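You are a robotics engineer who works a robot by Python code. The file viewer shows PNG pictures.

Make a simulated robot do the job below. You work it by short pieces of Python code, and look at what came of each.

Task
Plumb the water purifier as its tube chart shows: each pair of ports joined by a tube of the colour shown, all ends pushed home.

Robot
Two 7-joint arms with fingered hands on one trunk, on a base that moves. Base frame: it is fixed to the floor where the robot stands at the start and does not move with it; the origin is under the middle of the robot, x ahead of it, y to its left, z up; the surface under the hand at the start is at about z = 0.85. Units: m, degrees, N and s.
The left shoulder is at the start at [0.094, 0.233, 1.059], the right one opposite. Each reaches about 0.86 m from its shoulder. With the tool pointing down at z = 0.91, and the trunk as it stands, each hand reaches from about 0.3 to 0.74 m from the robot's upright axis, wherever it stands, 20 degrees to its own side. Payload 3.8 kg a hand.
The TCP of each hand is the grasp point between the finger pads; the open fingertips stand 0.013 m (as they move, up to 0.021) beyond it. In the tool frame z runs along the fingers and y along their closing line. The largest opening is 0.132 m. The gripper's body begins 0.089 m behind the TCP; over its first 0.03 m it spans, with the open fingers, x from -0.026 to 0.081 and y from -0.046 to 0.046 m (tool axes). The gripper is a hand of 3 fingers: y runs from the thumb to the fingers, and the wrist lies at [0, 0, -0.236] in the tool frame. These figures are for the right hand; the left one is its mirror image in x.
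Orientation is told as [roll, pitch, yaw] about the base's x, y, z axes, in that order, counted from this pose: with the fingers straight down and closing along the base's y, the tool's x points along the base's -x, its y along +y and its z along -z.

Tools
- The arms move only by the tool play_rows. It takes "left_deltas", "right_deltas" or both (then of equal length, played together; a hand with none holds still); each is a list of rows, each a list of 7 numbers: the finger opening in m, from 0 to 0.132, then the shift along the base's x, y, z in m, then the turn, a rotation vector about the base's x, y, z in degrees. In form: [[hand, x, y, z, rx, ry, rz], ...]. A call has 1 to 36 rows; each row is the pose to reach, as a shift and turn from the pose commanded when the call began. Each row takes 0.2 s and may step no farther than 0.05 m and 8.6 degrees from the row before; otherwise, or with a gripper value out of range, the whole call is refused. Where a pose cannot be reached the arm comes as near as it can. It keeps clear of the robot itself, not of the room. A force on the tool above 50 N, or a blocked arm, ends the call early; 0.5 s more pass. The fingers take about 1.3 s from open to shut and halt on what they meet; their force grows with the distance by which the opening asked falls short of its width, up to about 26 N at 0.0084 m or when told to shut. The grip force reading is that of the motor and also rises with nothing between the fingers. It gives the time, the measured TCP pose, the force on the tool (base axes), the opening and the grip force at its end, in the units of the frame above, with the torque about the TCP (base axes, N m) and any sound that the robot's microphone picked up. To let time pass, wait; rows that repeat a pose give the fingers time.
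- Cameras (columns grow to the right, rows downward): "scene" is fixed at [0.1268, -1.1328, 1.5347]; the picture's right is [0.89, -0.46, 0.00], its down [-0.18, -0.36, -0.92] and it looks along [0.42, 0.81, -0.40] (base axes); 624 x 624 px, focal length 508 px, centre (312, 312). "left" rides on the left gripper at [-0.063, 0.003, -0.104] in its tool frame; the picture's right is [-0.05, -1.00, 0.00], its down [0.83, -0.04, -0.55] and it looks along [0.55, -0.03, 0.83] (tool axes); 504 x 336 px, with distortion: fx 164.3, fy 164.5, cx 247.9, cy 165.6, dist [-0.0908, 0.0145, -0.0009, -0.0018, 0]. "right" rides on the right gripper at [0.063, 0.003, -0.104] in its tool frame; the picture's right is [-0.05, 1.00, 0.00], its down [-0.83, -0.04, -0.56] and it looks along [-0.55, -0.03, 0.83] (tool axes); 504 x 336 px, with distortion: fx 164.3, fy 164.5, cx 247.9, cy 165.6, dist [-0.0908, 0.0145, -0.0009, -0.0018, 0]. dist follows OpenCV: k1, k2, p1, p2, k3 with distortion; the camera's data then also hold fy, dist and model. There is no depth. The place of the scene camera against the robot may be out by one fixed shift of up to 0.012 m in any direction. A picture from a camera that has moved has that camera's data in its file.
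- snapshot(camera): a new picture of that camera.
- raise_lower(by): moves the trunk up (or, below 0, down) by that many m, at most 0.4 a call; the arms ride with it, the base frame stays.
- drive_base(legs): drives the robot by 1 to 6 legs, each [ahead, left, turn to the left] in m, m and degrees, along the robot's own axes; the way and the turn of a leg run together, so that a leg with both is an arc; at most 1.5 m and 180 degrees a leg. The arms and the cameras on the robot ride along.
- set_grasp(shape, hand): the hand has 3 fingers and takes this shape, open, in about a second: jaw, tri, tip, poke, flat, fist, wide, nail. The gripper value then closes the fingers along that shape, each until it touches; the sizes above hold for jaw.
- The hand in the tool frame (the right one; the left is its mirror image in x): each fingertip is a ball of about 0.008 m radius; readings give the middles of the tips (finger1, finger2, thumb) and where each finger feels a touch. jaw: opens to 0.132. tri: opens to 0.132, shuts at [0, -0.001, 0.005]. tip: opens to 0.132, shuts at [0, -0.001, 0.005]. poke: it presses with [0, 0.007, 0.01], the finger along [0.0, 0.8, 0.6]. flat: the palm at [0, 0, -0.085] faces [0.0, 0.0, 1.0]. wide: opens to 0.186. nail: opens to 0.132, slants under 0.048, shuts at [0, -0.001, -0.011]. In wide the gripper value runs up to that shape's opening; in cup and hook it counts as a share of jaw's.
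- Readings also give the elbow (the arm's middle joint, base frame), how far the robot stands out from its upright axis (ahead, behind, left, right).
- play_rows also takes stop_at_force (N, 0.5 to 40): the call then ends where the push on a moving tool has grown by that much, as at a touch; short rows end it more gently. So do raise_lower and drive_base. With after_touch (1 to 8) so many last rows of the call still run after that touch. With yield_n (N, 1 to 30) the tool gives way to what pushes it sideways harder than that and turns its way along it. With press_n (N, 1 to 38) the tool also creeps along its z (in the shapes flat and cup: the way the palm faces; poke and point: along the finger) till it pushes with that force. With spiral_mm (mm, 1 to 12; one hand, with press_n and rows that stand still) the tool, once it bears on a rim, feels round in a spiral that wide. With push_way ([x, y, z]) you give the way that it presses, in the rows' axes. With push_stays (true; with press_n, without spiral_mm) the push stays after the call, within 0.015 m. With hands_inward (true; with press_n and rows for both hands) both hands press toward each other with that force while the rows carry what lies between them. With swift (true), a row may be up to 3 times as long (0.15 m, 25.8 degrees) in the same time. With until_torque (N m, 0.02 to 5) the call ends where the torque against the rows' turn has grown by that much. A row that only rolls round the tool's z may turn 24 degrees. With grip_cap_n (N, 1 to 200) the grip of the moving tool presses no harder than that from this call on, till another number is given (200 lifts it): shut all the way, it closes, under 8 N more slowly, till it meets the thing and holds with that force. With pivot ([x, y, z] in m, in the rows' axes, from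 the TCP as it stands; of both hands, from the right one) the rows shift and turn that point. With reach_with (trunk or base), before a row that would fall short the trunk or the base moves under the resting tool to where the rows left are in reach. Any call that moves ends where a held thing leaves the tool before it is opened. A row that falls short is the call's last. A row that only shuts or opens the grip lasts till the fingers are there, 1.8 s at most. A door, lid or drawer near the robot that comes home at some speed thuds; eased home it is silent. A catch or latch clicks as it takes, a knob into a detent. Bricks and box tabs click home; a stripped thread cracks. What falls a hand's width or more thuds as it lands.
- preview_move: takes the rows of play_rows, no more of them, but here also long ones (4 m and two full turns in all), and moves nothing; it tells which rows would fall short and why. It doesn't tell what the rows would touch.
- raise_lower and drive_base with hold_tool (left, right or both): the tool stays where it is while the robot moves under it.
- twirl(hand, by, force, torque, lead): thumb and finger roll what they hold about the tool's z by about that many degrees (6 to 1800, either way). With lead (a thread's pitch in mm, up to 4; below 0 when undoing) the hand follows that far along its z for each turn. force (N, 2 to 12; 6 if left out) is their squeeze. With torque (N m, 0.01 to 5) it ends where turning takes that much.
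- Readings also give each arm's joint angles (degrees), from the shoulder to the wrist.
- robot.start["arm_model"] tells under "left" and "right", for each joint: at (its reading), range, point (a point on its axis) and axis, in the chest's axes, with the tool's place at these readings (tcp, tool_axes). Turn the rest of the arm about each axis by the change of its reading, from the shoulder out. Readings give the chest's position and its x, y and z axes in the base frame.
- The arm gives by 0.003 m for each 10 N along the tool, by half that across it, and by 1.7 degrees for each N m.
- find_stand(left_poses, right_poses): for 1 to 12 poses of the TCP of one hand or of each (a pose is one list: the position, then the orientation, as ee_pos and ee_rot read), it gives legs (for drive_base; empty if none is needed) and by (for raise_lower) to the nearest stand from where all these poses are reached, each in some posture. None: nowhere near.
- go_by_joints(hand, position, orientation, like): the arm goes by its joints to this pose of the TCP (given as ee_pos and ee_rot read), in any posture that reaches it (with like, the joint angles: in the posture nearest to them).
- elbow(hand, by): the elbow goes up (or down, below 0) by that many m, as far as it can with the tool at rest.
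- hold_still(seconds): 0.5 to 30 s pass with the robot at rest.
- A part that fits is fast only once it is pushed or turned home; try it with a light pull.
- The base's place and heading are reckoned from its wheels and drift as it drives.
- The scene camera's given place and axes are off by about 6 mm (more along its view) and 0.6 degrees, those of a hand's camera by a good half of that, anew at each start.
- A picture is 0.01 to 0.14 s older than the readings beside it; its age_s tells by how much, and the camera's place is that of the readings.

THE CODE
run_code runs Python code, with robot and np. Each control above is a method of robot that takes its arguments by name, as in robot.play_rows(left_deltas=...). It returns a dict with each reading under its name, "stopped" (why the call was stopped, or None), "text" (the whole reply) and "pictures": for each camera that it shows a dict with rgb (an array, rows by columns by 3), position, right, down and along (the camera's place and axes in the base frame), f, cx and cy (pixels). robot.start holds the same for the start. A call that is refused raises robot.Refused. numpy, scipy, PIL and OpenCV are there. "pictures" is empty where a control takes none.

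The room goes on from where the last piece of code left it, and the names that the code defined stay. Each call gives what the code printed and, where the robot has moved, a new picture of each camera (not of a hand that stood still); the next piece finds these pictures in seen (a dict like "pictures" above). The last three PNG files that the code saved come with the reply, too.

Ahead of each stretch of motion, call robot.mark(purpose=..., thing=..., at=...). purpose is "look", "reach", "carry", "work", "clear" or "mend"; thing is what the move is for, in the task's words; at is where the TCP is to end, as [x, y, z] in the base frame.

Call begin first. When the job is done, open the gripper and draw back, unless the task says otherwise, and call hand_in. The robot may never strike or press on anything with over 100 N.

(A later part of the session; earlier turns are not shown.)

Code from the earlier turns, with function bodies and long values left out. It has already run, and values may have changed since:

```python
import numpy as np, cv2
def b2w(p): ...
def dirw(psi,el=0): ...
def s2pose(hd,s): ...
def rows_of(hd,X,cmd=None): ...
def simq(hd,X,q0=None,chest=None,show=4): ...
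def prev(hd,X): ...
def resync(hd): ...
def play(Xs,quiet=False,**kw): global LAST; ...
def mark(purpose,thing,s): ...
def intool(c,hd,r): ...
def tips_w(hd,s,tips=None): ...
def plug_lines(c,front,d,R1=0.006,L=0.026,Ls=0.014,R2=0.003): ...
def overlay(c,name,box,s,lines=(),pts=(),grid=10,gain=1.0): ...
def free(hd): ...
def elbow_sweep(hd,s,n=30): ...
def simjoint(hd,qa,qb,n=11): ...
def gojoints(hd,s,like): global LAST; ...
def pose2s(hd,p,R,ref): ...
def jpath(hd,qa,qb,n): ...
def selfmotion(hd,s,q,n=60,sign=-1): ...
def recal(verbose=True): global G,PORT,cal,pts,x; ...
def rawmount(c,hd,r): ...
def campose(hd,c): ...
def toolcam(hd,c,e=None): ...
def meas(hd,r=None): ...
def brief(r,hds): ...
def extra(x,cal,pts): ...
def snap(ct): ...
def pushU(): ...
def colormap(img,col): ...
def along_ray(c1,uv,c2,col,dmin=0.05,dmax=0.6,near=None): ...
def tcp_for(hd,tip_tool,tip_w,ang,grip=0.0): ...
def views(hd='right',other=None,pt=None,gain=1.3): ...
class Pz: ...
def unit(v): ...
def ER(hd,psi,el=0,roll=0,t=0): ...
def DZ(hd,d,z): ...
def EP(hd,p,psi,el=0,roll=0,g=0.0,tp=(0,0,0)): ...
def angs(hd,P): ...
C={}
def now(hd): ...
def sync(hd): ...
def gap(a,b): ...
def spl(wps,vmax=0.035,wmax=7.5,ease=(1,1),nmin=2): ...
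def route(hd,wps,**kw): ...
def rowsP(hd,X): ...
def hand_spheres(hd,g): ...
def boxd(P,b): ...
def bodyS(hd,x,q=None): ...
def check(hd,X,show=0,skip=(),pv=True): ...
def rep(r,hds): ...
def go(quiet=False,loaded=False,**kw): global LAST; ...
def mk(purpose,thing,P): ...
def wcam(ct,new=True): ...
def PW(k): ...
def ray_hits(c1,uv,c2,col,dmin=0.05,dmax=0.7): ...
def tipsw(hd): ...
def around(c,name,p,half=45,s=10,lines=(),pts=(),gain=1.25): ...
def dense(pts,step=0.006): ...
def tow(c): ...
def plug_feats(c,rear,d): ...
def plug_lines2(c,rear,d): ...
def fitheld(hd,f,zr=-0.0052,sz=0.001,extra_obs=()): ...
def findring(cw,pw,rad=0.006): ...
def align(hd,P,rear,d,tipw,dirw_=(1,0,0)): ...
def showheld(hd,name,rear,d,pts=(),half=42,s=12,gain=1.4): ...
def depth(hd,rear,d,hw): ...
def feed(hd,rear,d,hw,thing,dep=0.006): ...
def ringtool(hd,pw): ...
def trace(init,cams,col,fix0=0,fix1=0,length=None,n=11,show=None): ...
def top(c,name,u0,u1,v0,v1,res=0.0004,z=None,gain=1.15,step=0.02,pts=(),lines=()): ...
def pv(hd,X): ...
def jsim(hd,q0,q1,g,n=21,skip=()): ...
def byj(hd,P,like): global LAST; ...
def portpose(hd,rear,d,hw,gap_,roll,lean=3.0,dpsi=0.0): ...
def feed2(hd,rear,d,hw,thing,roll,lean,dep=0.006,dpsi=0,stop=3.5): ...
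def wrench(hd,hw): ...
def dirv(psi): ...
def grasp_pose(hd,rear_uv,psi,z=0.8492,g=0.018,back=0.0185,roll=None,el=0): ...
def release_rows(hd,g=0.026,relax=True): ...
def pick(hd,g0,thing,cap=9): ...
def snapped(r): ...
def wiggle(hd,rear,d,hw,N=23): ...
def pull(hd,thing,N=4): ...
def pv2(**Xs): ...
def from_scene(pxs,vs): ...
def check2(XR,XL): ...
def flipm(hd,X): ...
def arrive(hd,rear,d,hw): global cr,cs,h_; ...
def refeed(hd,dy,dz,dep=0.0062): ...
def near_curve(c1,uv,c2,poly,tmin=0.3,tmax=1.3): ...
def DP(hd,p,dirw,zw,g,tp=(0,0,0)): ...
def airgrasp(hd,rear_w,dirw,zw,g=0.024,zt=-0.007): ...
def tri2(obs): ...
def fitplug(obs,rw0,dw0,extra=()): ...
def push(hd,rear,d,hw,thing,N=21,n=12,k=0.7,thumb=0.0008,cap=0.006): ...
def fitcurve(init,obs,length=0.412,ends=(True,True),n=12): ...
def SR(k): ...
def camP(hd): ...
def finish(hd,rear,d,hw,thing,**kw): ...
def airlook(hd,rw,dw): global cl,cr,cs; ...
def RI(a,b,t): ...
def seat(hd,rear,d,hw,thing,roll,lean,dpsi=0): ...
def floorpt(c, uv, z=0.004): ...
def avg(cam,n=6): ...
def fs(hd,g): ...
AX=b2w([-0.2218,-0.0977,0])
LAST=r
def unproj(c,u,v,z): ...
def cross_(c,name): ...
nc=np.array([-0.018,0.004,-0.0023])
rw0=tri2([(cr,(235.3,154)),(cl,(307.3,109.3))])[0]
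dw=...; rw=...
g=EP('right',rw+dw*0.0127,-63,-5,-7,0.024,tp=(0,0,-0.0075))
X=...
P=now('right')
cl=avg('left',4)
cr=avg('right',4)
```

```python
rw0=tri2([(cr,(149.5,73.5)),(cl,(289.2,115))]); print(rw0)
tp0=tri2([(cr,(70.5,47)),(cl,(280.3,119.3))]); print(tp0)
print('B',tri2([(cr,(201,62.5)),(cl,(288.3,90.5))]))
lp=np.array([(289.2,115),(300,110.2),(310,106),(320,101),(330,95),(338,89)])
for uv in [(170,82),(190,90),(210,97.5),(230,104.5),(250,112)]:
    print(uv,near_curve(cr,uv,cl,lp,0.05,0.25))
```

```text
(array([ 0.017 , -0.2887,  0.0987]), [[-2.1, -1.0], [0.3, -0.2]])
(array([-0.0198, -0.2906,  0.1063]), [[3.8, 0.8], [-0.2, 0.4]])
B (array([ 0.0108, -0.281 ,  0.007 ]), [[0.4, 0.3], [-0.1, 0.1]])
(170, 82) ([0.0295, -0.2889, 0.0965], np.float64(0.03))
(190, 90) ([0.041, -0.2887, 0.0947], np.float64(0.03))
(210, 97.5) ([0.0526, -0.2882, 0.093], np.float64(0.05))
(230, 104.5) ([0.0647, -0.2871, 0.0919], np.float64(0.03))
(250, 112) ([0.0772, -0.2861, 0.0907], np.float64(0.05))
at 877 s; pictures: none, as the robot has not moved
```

```python
a=now('right'); C['right']=Pz(a.p,C['right'].R,0.02); a=C['right']
for psi,el,roll in [(-178,0,1),(-178,3,1),(-178,6,1),(-172,0,-2),(-178,10,1)]:
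    g=grasp_pose('right',(0.016,-0.289),psi,z=0.0918+abs(el)*0.0003,el=el,roll=roll,g=0.016)
    X=spl([a,EP('right',[0.09,-0.32,0.125],-110,0,0,0.018),g.mv([0.02,-0.005,0.025]),g.mv([0,0,0.012]),g],vmax=0.02)
    t=pv2(right=X); print(psi,el,roll,len(X),t[:t.find('right fingertips')][:260].replace('\n',' | '))
```

```text
-178 0 1 19 every row is in reach | 
-178 3 1 19 every row is in reach | 
-178 6 1 19 every row is in reach | 
-172 0 -2 18 every row is in reach | 
-178 10 1 19 every row is in reach |
at 883 s; pictures: scene
```

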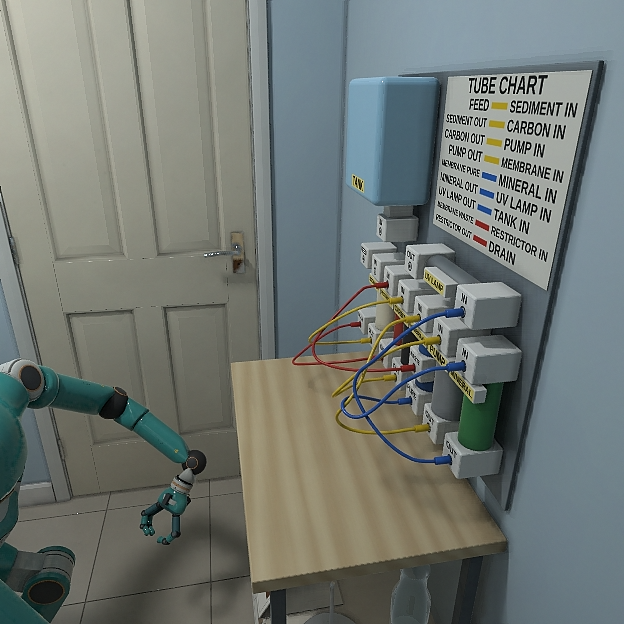

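```python
g=grasp_pose('right',(0.016,-0.289),-178,z=0.0915,el=0,roll=1,g=0.016)
X=spl([a,EP('right',[0.088,-0.322,0.115],-75,-3,-4,0.02),EP('right',[0.075,-0.31,0.13],-125,0,0,0.018),g.mv([0.008,-0.002,0.025]),g.mv([0,0,0.012]),g],vmax=0.018)
print(len(X),pv2(right=X)[:60])
mk('mend','fallen blue tube',g)
r=go(right=X,loaded=True)
cl=avg('left',2); cr=avg('right',3); overlay(cr,'b.png',(200,130,290,235),9,gain=2.0)
rw=np.array([0.016,-0.289,0.0995]); dw=unit([-1,-0.04,0.16]); around(cr,'a.png',rw,(40,45),10,plug_lines2(cr,rw,dw),tipsw('right'),2.0)
```

```text
19 every row is in reach
right fingertips at the last pose, as 
right t 891.0 p [ 0.0339 -0.2882  0.0919] ang [-178.2    0.1    0.8] err [-0.6  0.1  0.4] F [ 0.7 -0.7 -0.3] Fm  w 0.0169 gf 0.0 q [42, 19, -64, 54, 13, -43, 154]
  >> stops so far: 1
at 896 s; pictures: scene, right, b.png, a.png
```

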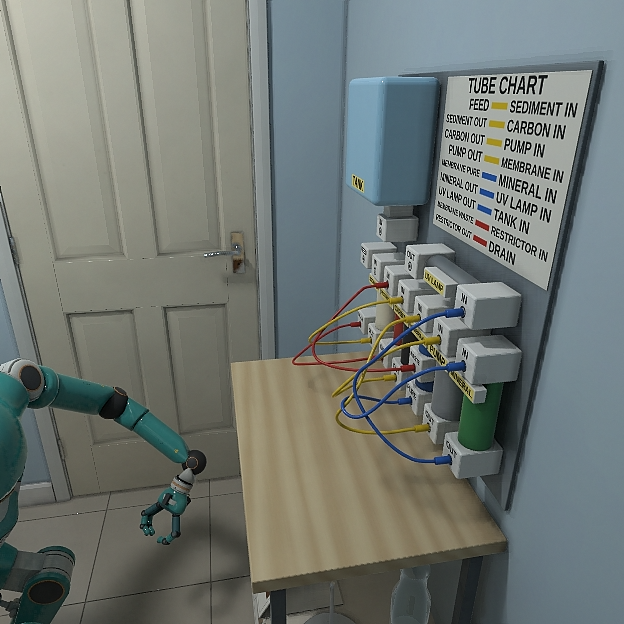

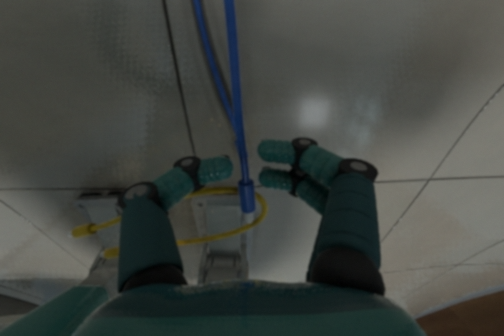

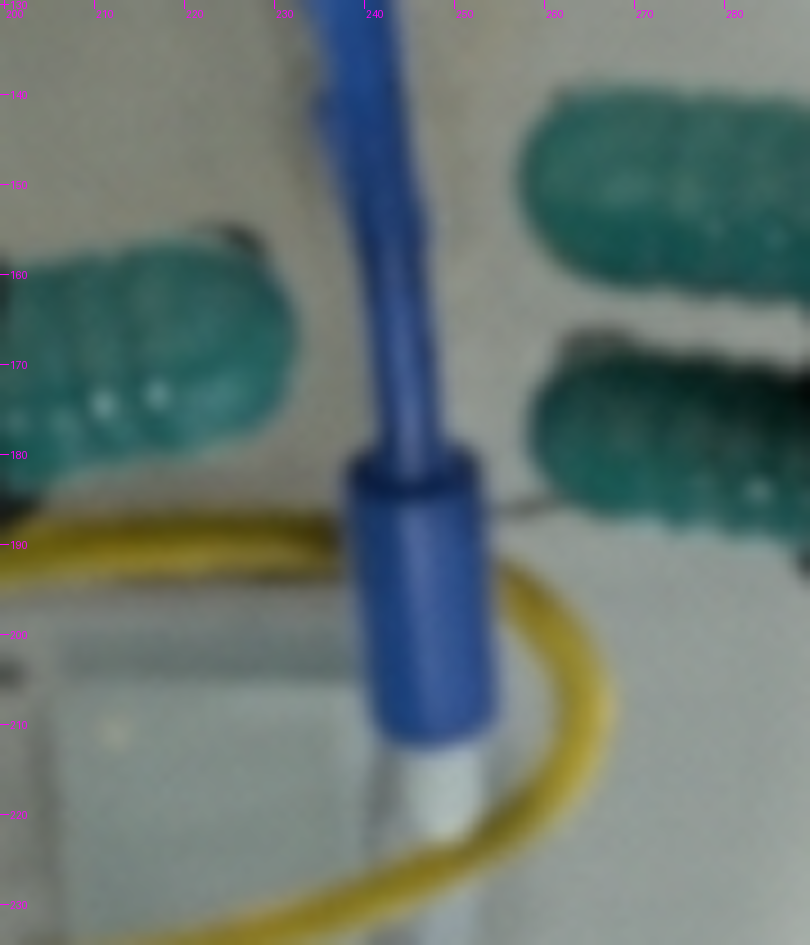

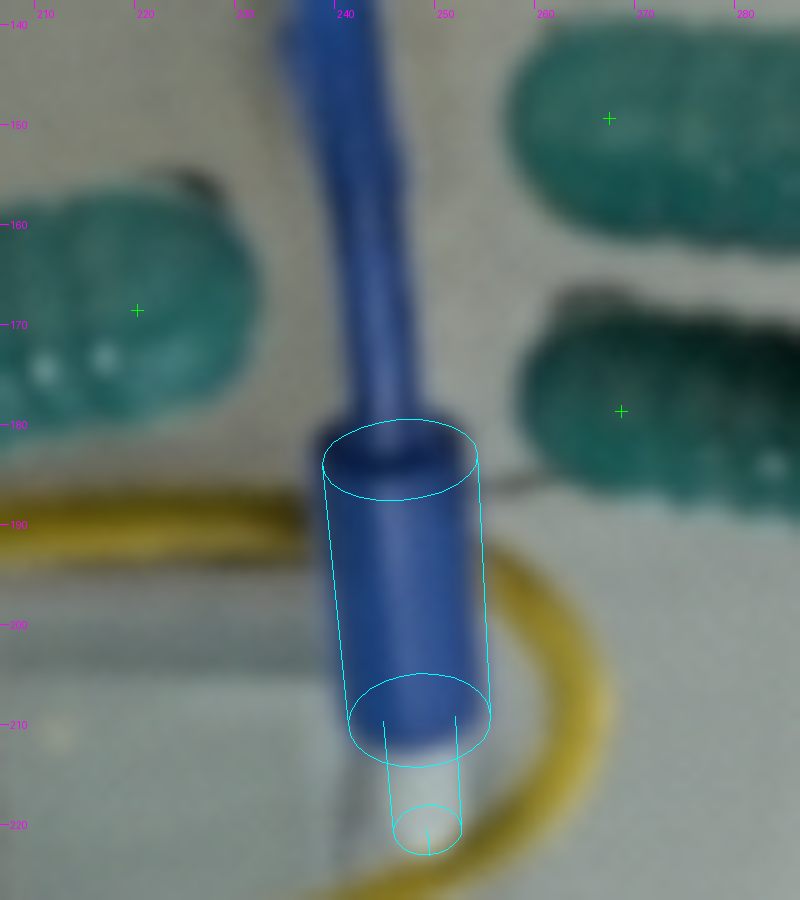

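```python
a=C['right']; b=a.mv([0.0022,0.0003,-0.0005])
r=go(right=[b.mv([0,0,0],g=0.012),b.mv([0,0,0],g=0),b.mv([0,0,0],g=0)],grip_cap_n=9,loaded=True); C['right'].g=0
cr=avg('right',3); overlay(cr,'b.png',(200,130,290,235),9,gain=2.0)
```

```text
right t 900.8 p [ 0.0343 -0.2886  0.0924] ang [-178.2    0.1    0.9] err [-2.4 -0.6  1.4] F [0.5 0.5 0.2] Fm [ 0.4 -0.1  0. ] w 0.0009 gf 0.1 q [42, 19, -64, 54, 13, -43, 154]
   tips [[0.0122, 0.0074, -0.0095], [-0.0119, 0.0081, -0.0094], [0.0002, -0.0111, -0.0124]] touch [None, [-0.0156, 0.0031, -0.0087], None]
  >> stops so far: 1
at 904 s; pictures: scene, right, b.png
```

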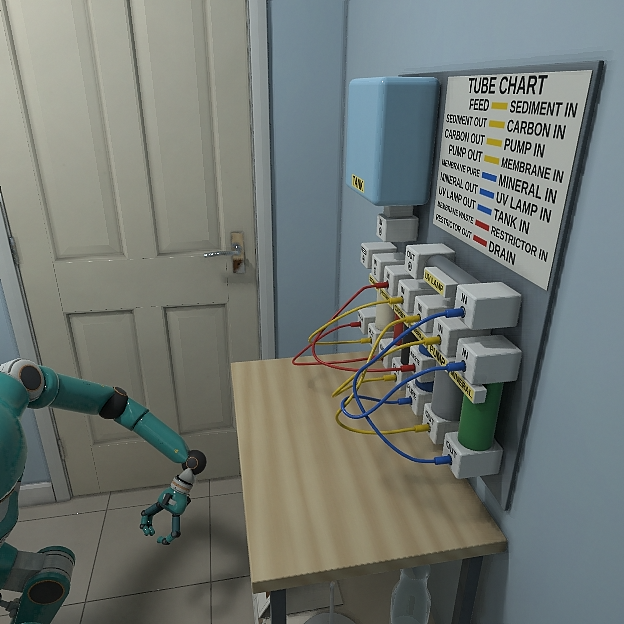

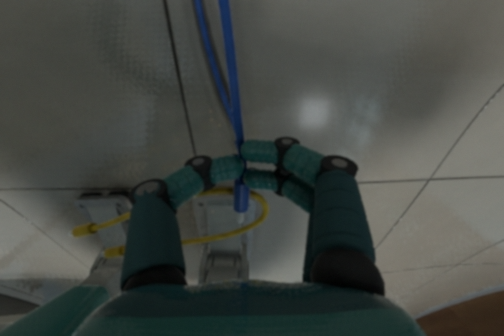

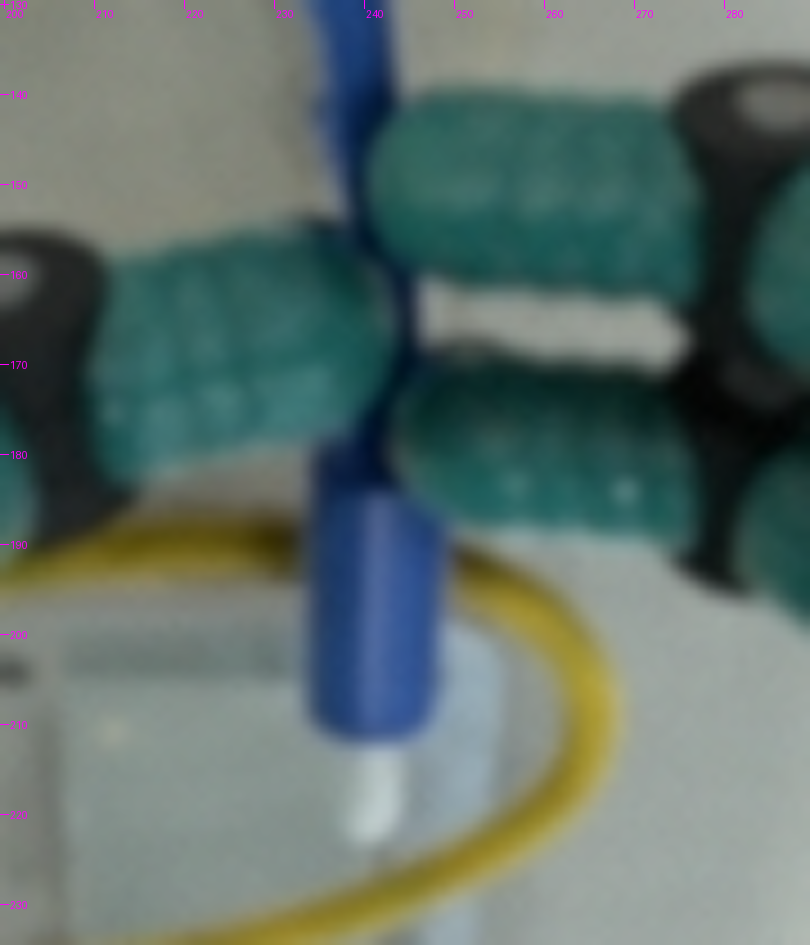

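```python
a=now('right'); a.g=0; C['right']=Pz(a.p,C['right'].R,0); a=C['right']
r=go(right=[a,a,a.mv([0.0005,0,0.002]),a.mv([0.001,0,0.005]),a.mv([0.002,0,0.009]),a.mv([0.004,0,0.015]),a.mv([0.004,0,0.015])],grip_cap_n=9,loaded=True); C['right'].g=0
cl=avg('left',2); cr=avg('right',3); overlay(cr,'b.png',(200,130,290,235),9,gain=2.0); P=now('right'); around(cl,'c.png',P.p,(34,20),15,[],tipsw('right'),2.0)
```

```text
right t 909.2 p [ 0.0387 -0.2884  0.1054] ang [-178.1    0.2    0.8] err [ 0.5  0.  -0.7] F [-0.6 -0.4 -0.5] Fm  w 0.0 gf 8.8 q [40, 20, -59, 60, 11, -47, 151]
   tips [[0.0124, 0.0054, -0.0108], [-0.0127, 0.0063, -0.0115], [0.0005, -0.0099, -0.0116]] touch None
  >> stops so far: 1
at 915 s; pictures: scene, right, b.png, c.png
```

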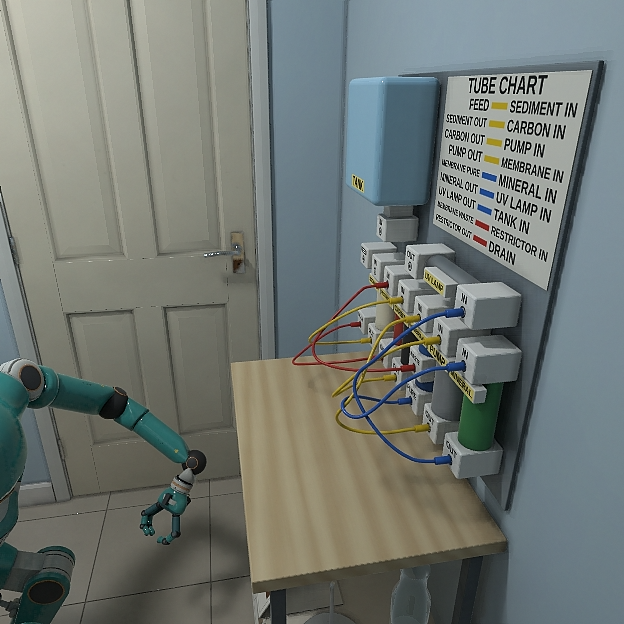

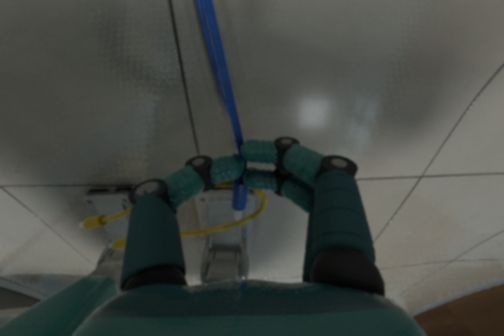

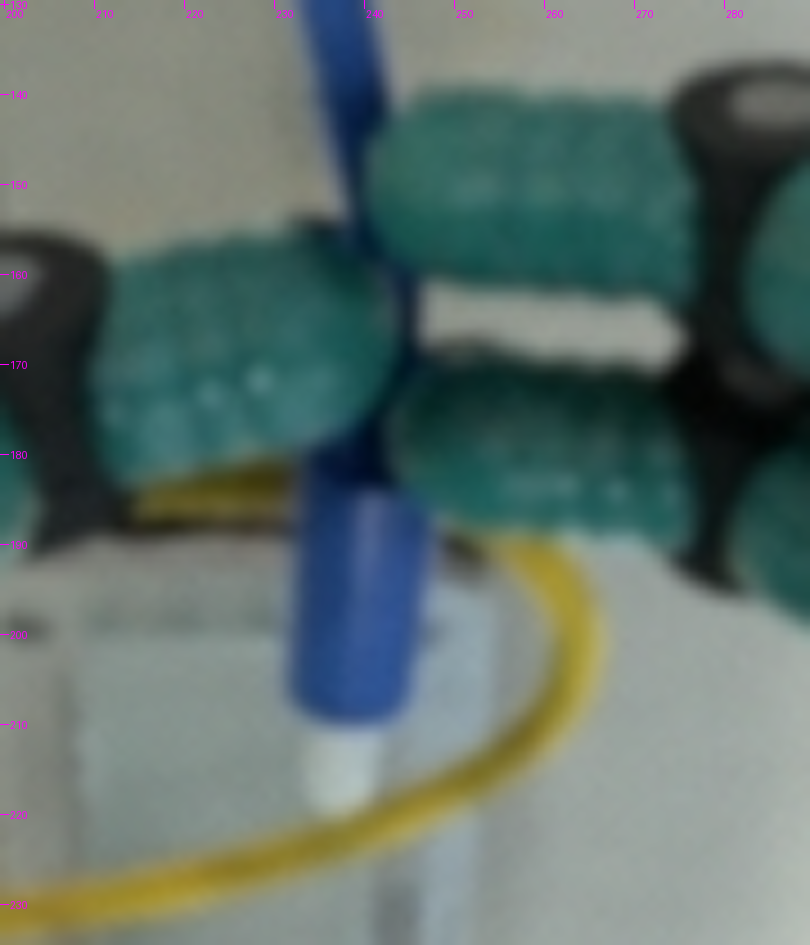

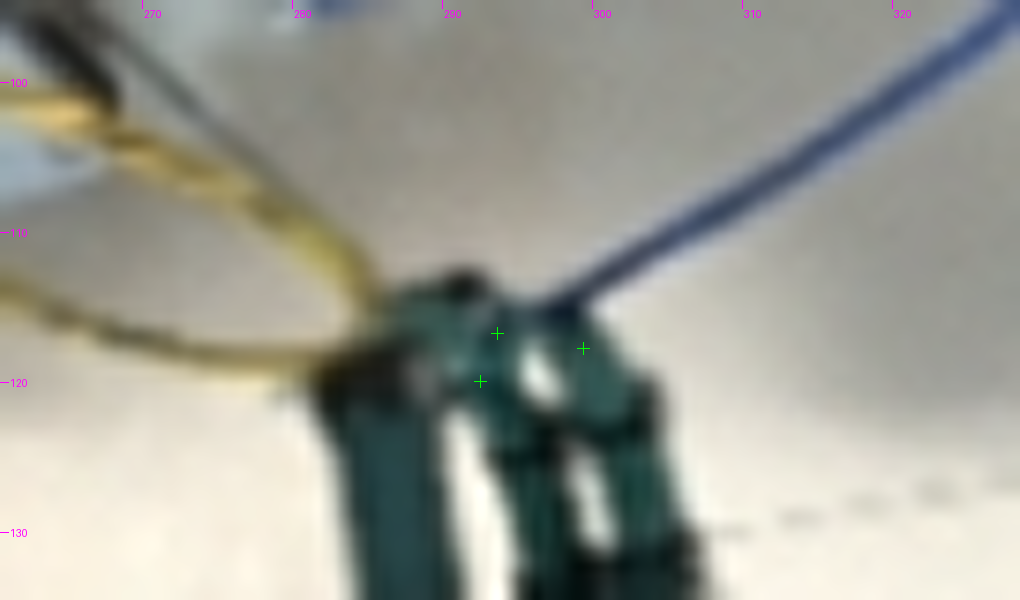

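```python
rear,d=fitheld('right',[(239.5,183.4),(237.7,210.3),(237,220.3)],zr=-0.0058)
showheld('right','c.png',rear,d,half=32,s=14,gain=2.0)
top(cr,'b.png',-0.14,0.06,-0.36,-0.06,0.0003,z=0.090,gain=1.9,step=0.02)
tipT=rear+d*(0.0409-0.003); print(tipT)
a=C['right']; a.g=0
t0=np.array([-0.028,-0.283,0.0897])
for psi,el,roll in [(-130,-24,-8),(-120,-26,-8),(-110,-26,-6),(-100,-28,-6),(-90,-28,-4),(-120,-24,-14),(-105,-26,-12)]:
    g0=EP('right',t0,psi,el,roll,0,tp=tipT); g1=EP('right',t0+dirv(-45)*0.15,psi+10,el,-3,0,tp=tipT)
    X=spl([a,Pz([0.035,-0.27,0.13],RI(a,g0,0.6),0),g0.mv([0.002,0,0.014]),g0],vmax=0.02)+spl([g0,g1],vmax=0.025)
    t=pv2(right=X); print(psi,el,roll,len(X),g0.p.round(3),'nail',g0.at(nc)[2].round(4),t[:t.find('right fingertips')][:150].replace('\n',' | '))
```

```text
held: rear [-15.   -4.8  -5.8] yaw,pitch [-7.6 -8.5] tip [-55.1 -10.2 -11.9] res [ 0.   0.  -0.   0.   0.  -0.1 -0.  -0.7]
[-0.0521 -0.0098 -0.0114]
-130 -24 -8 18 [ 0.012 -0.248  0.099] nail 0.0936 every row is in reach | 
-120 -26 -8 19 [ 0.005 -0.242  0.101] nail 0.0948 every row is in reach | 
-110 -26 -6 20 [-0.002 -0.237  0.101] nail 0.0952 every row is in reach | 
-100 -28 -6 22 [-0.011 -0.233  0.103] nail 0.0965 every row is in reach | 
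-90 -28 -4 23 [-0.019 -0.231  0.104] nail 0.0969 every row is in reach | 
-120 -24 -14 19 [ 0.004 -0.24   0.099] nail 0.0925 right hand would fall short: row 12 (row 12: the arm would meet the robot's body; short by 0.006 m and 1.0 degrees; another posture of the arm reaches
-105 -26 -12 21 [-0.007 -0.234  0.101] nail 0.0941 every row is in reach |
at 921 s; pictures: scene, c.png, b.png
```

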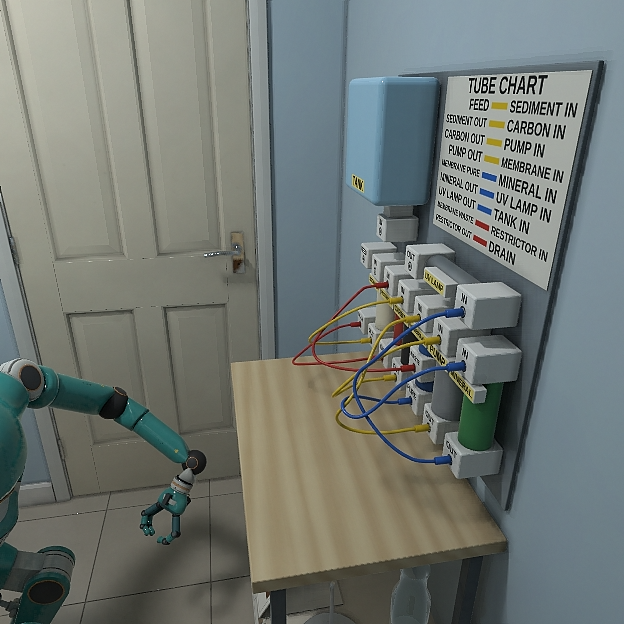

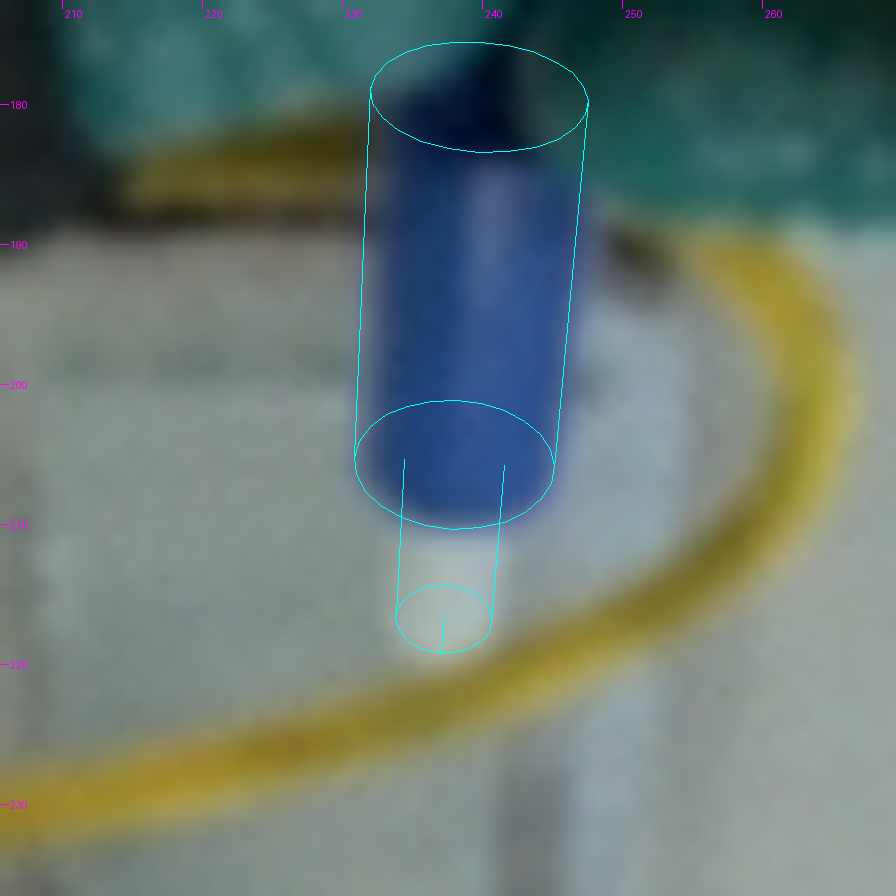

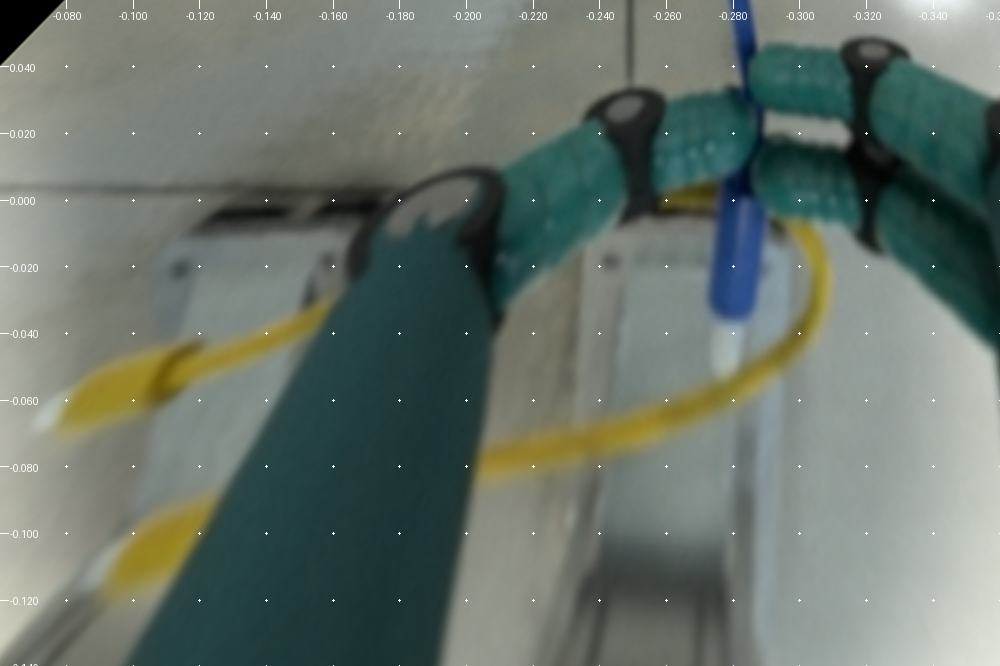

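```python
t0=np.array([-0.026,-0.285,0.0900])
g0=EP('right',t0,-106,-30,-5,0,tp=tipT); hv=g0.mv([0.001,0,0.012])
X=spl([a,Pz([0.032,-0.268,0.128],RI(a,g0,0.55),0),hv],vmax=0.012,wmax=5)
print(len(X),pv2(right=X+[g0])[:60])
mk('mend','fallen yellow tube',hv)
r=go(right=X,loaded=True); C['right'].g=0
cl=avg('left',3); cr=avg('right',3); overlay(cr,'b.png',(200,150,290,245),10,gain=2.0); P=now('right')
around(cl,'c.png',P.at(tipT),(26,18),18,plug_lines2(cl,P.at(rear),P.R@d),[],2.0); top(cl,'a.png',-0.16,0.24,-0.42,-0.04,0.0004,z=0.091,gain=1.7,step=0.02)
```

```text
18 every row is in reach
right fingertips at the last pose, as 
right t 928.7 p [-0.0027 -0.2395  0.117 ] ang [-105.7  -29.7   -4.9] err [-0.3 -1.3 -0.5] F [ 0.4 -0.6 -0.3] Fm  w 0.0 gf 4.1 q [44, 30, -84, 59, -4, -4, 116]
   tips [[0.0115, 0.0057, -0.0087], [-0.0116, 0.0048, -0.0102], [0.0005, -0.0099, -0.0116]] touch None
  >> stops so far: 1
at 935 s; pictures: scene, right, b.png, c.png, a.png
```

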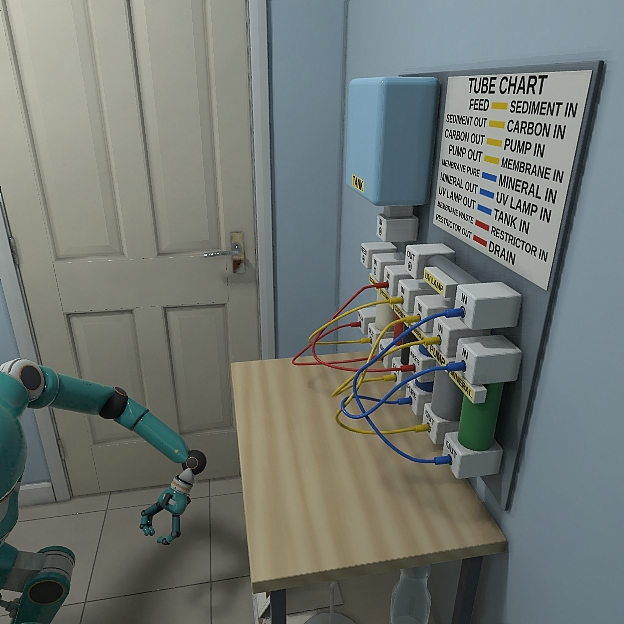

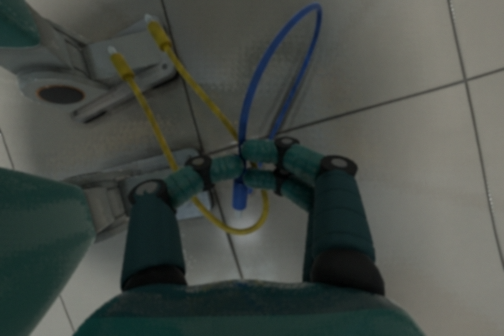

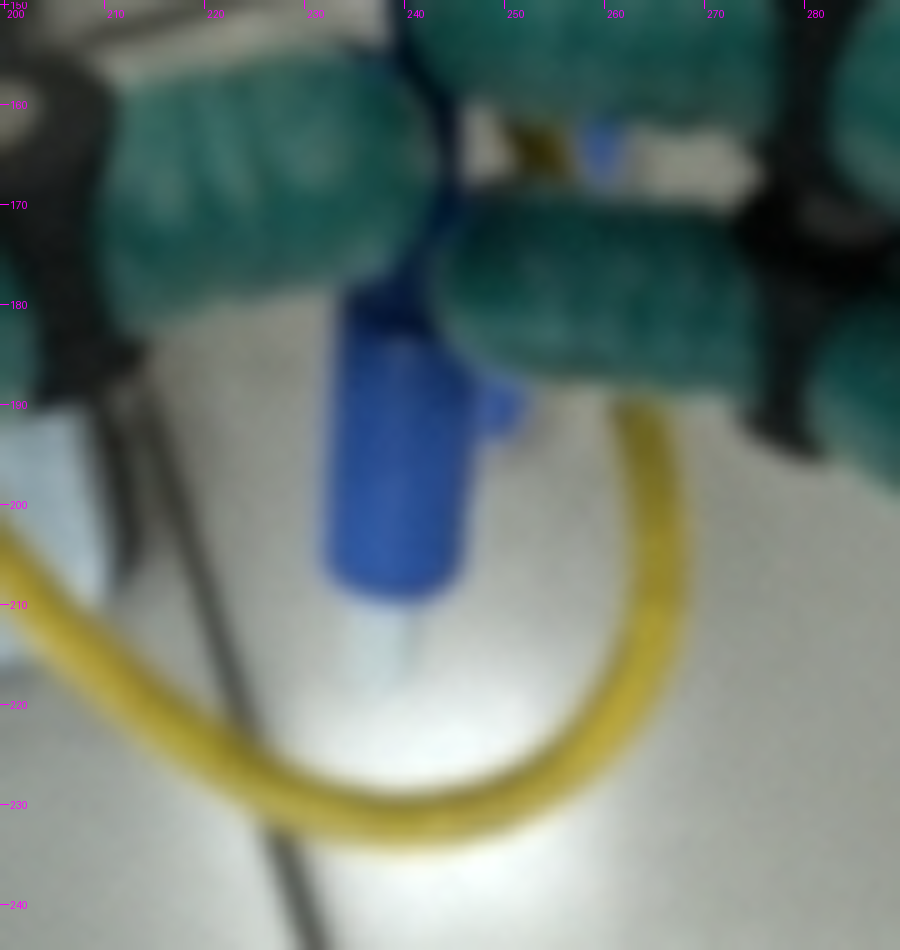

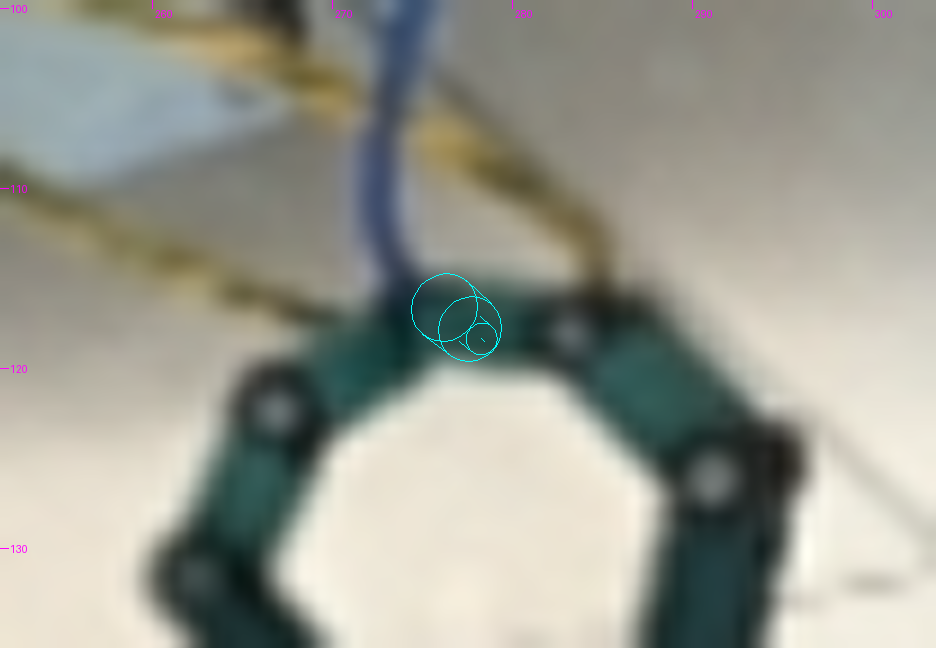

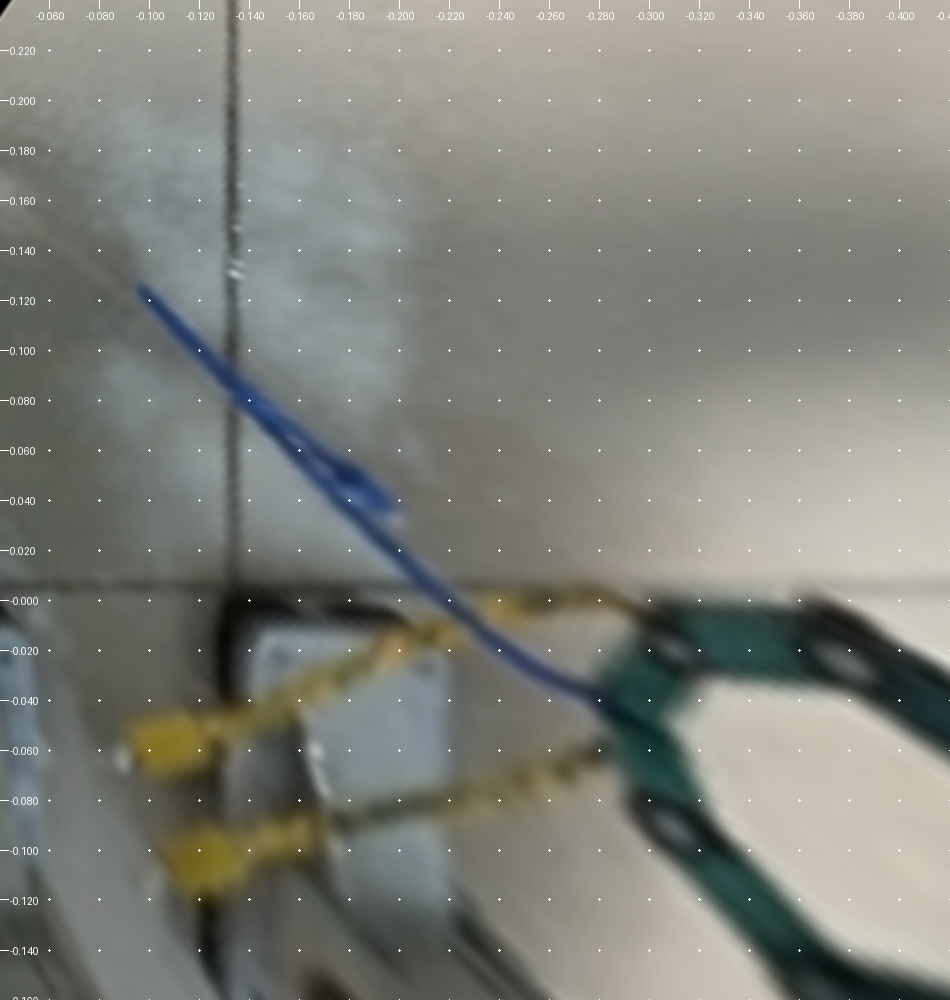

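```python
import inspect
from PIL import Image
for cam in ['right','left','scene']:
    r_=robot.snapshot(camera=cam)
    im=r_['pictures'][cam]['rgb']
    Image.fromarray(im).resize((im.shape[1]*2,im.shape[0]*2),Image.LANCZOS).save(f'/tmp/s_{cam}.png')
print(r_['text'][:1500])
```

```text
taken
at 940 s; pictures: s_right.png, s_left.png, s_scene.png
```

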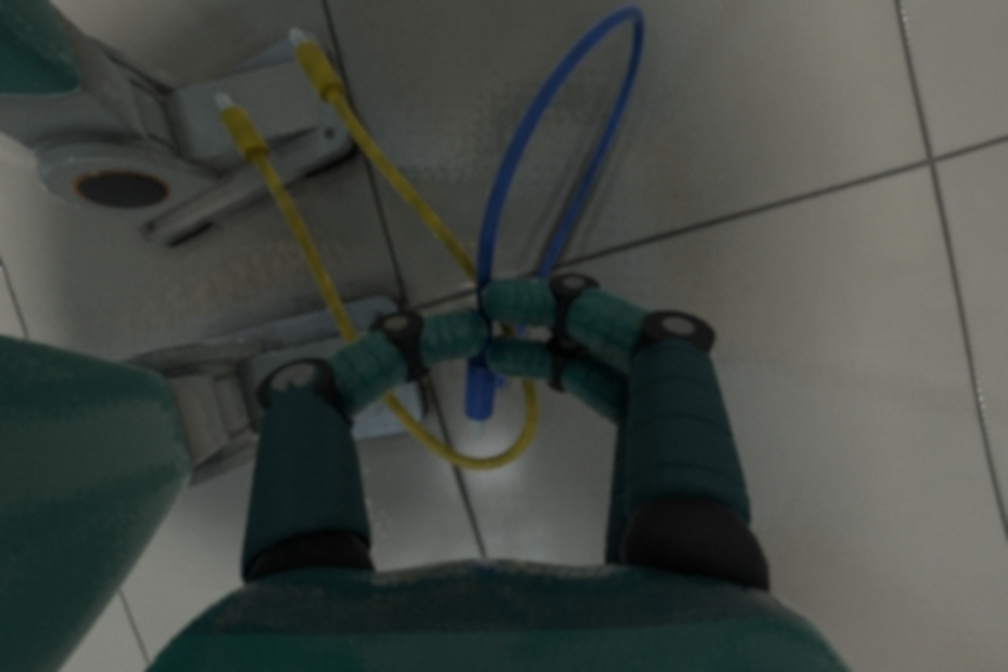

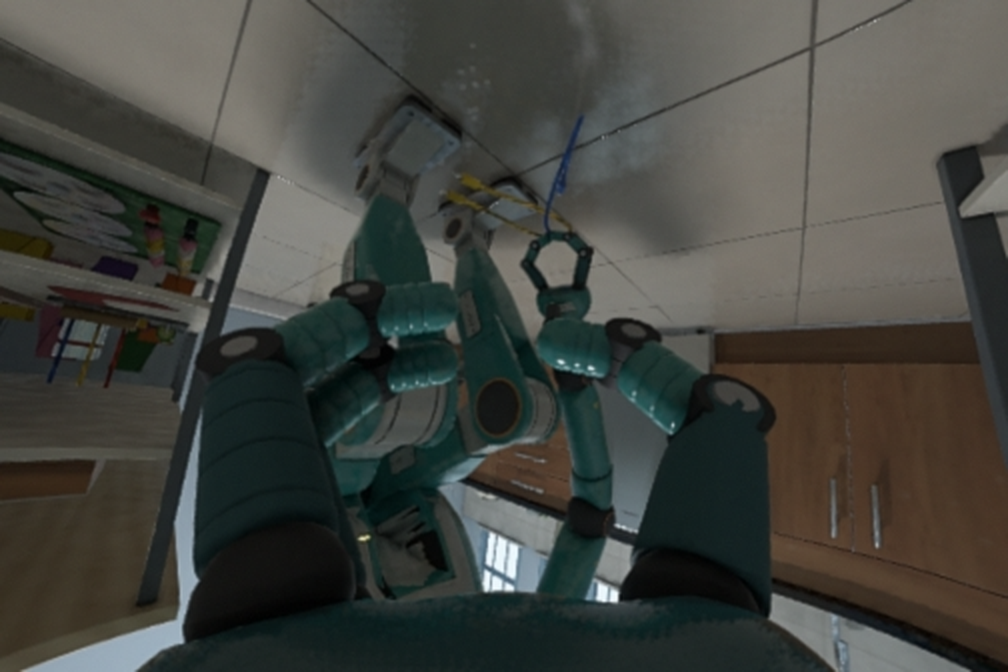

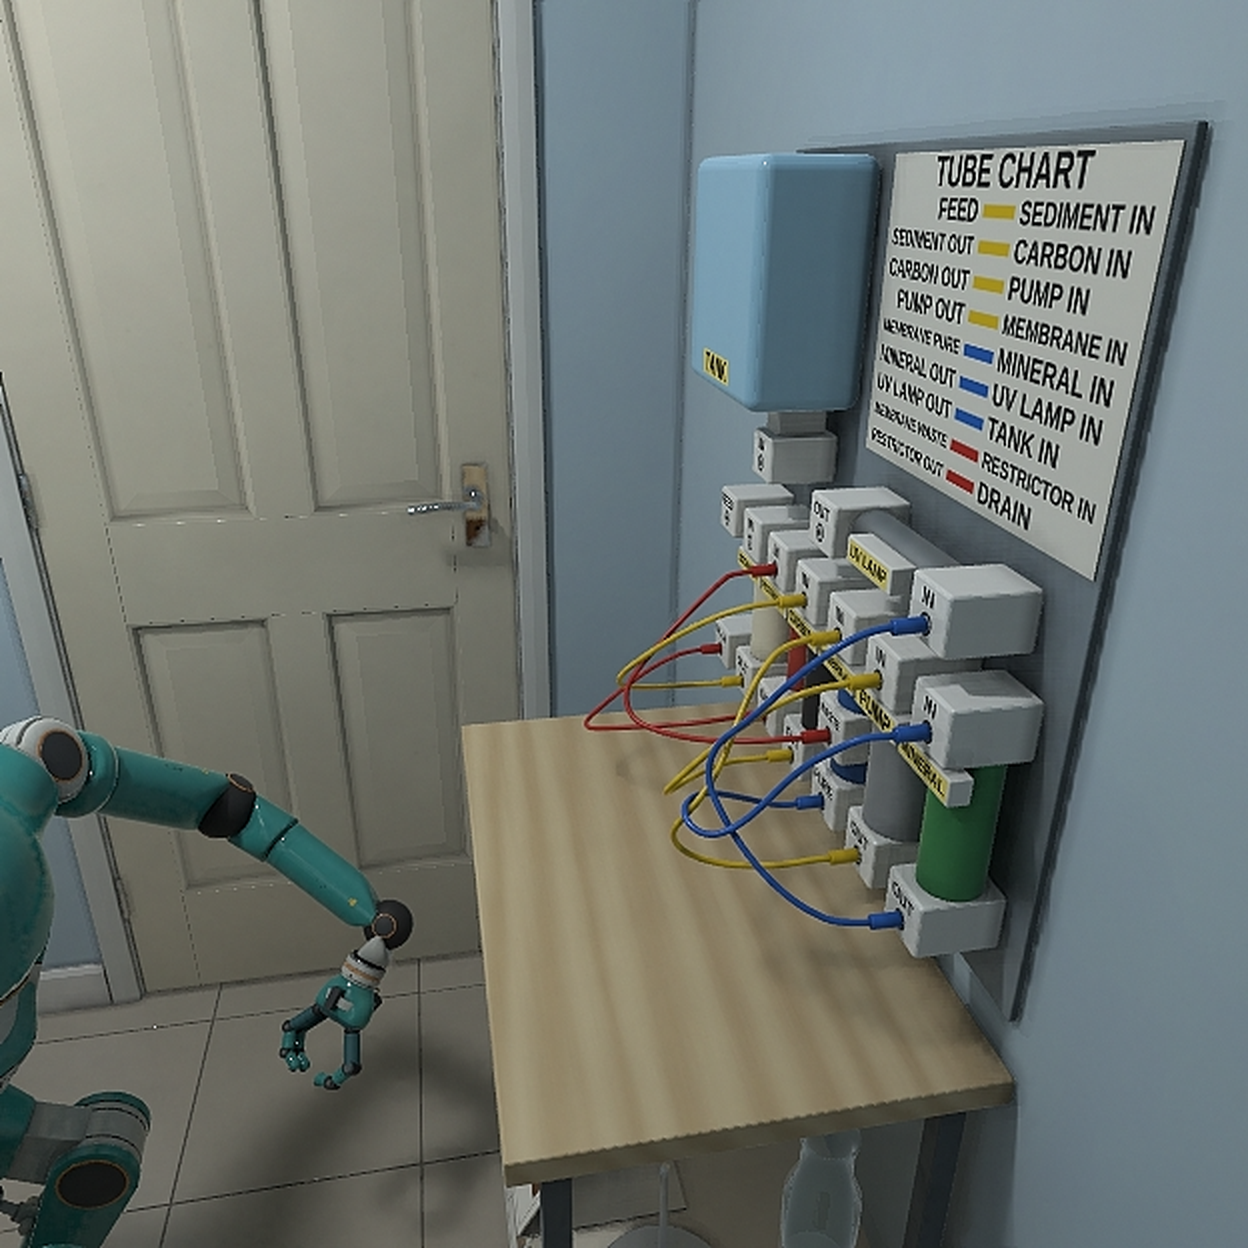

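```python
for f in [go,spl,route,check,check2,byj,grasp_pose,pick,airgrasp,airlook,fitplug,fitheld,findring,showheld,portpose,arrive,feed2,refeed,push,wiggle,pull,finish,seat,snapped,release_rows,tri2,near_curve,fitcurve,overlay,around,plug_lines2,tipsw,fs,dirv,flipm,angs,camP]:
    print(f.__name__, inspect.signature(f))
print(C['right'].p, now('right').p, g0.p, angs('right',g0.R) if True else 0)
d45=np.array([np.cos(np.radians(-45)),np.sin(np.radians(-45)),0])
g1=g0.mv(d45*0.07)
X=spl([C['right'],g0],vmax=0.005)+spl([g0,g1],vmax=0.007)
print(len(X)); print(pv2(right=X))
```

```text
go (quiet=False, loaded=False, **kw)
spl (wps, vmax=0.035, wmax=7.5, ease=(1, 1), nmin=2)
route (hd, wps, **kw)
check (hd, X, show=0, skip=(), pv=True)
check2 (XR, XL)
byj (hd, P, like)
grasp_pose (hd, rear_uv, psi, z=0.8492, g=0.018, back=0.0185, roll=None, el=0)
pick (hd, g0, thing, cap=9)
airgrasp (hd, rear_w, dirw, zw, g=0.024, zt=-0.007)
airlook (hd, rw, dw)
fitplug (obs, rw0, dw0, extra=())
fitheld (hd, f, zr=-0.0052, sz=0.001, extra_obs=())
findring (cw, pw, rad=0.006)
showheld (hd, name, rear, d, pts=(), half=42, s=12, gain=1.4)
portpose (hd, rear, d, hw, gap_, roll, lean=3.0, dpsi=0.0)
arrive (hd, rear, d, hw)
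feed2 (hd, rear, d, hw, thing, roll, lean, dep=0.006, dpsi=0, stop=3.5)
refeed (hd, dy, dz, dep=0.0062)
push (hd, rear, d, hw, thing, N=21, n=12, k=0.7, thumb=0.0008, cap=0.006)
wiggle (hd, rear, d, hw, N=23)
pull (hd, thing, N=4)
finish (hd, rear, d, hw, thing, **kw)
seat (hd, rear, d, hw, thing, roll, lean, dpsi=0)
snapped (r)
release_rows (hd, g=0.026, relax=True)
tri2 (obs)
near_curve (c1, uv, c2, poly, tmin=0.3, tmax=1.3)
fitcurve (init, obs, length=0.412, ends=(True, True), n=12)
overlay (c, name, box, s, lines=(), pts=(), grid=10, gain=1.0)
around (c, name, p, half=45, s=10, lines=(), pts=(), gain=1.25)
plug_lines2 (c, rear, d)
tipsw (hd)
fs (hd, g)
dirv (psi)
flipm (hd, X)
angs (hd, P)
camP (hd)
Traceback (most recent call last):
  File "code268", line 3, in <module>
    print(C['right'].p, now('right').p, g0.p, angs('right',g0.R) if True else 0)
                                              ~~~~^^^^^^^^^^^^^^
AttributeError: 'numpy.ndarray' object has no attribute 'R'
at 943 s; pictures: none, as the robot has not moved
```

```python
print(C['right'].p, now('right').p, g0.p, angs('right',g0))
d45=np.array([np.cos(np.radians(-45)),np.sin(np.radians(-45)),0])
g1=g0.mv(d45*0.07)
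X=spl([C['right'],g0],vmax=0.005)+spl([g0,g1],vmax=0.007)
t=pv2(right=X); print(len(X),t)
if 'short' not in t or 'no row' in t.lower() or 'all rows' in t.lower():
    mk('mend','yellow tube: rake it out over the rim of the base',g1)
    r=go(right=X,loaded=True,stop_at_force=6)
    c=avg('right',4)
    top(c,'/tmp/t.png',-0.16,0.16,-0.46,-0.06,0.0005,z=0.09,gain=1.6,step=0.04)
```

```text
[-0.0025 -0.2381  0.1175] [-0.0025 -0.2396  0.1171] [-0.0035 -0.2381  0.1055] [-106.  -30.   -5.]
16 every row is in reach
right fingertips at the last pose, as now bent (base frame): [[-0.025, -0.288, 0.119], [-0.037, -0.306, 0.108], [-0.044, -0.29, 0.116]]
right t 951.2 p [ 0.0469 -0.288   0.1064] ang [-105.9  -30.1   -4.9] err [ 0.9 -0.3  0.9] F [ 0.1  0.  -0.5] Fm  w 0.0 gf 4.8 q [50, 32, -89, 50, 0, 7, 119]
   tips [[0.0115, 0.0057, -0.0087], [-0.0116, 0.0048, -0.0102], [0.0005, -0.0099, -0.0116]] touch [None, [-0.0171, 0.0003, -0.0105], None]
  >> stops so far: 1
at 951 s; pictures: scene, right, t.png
```

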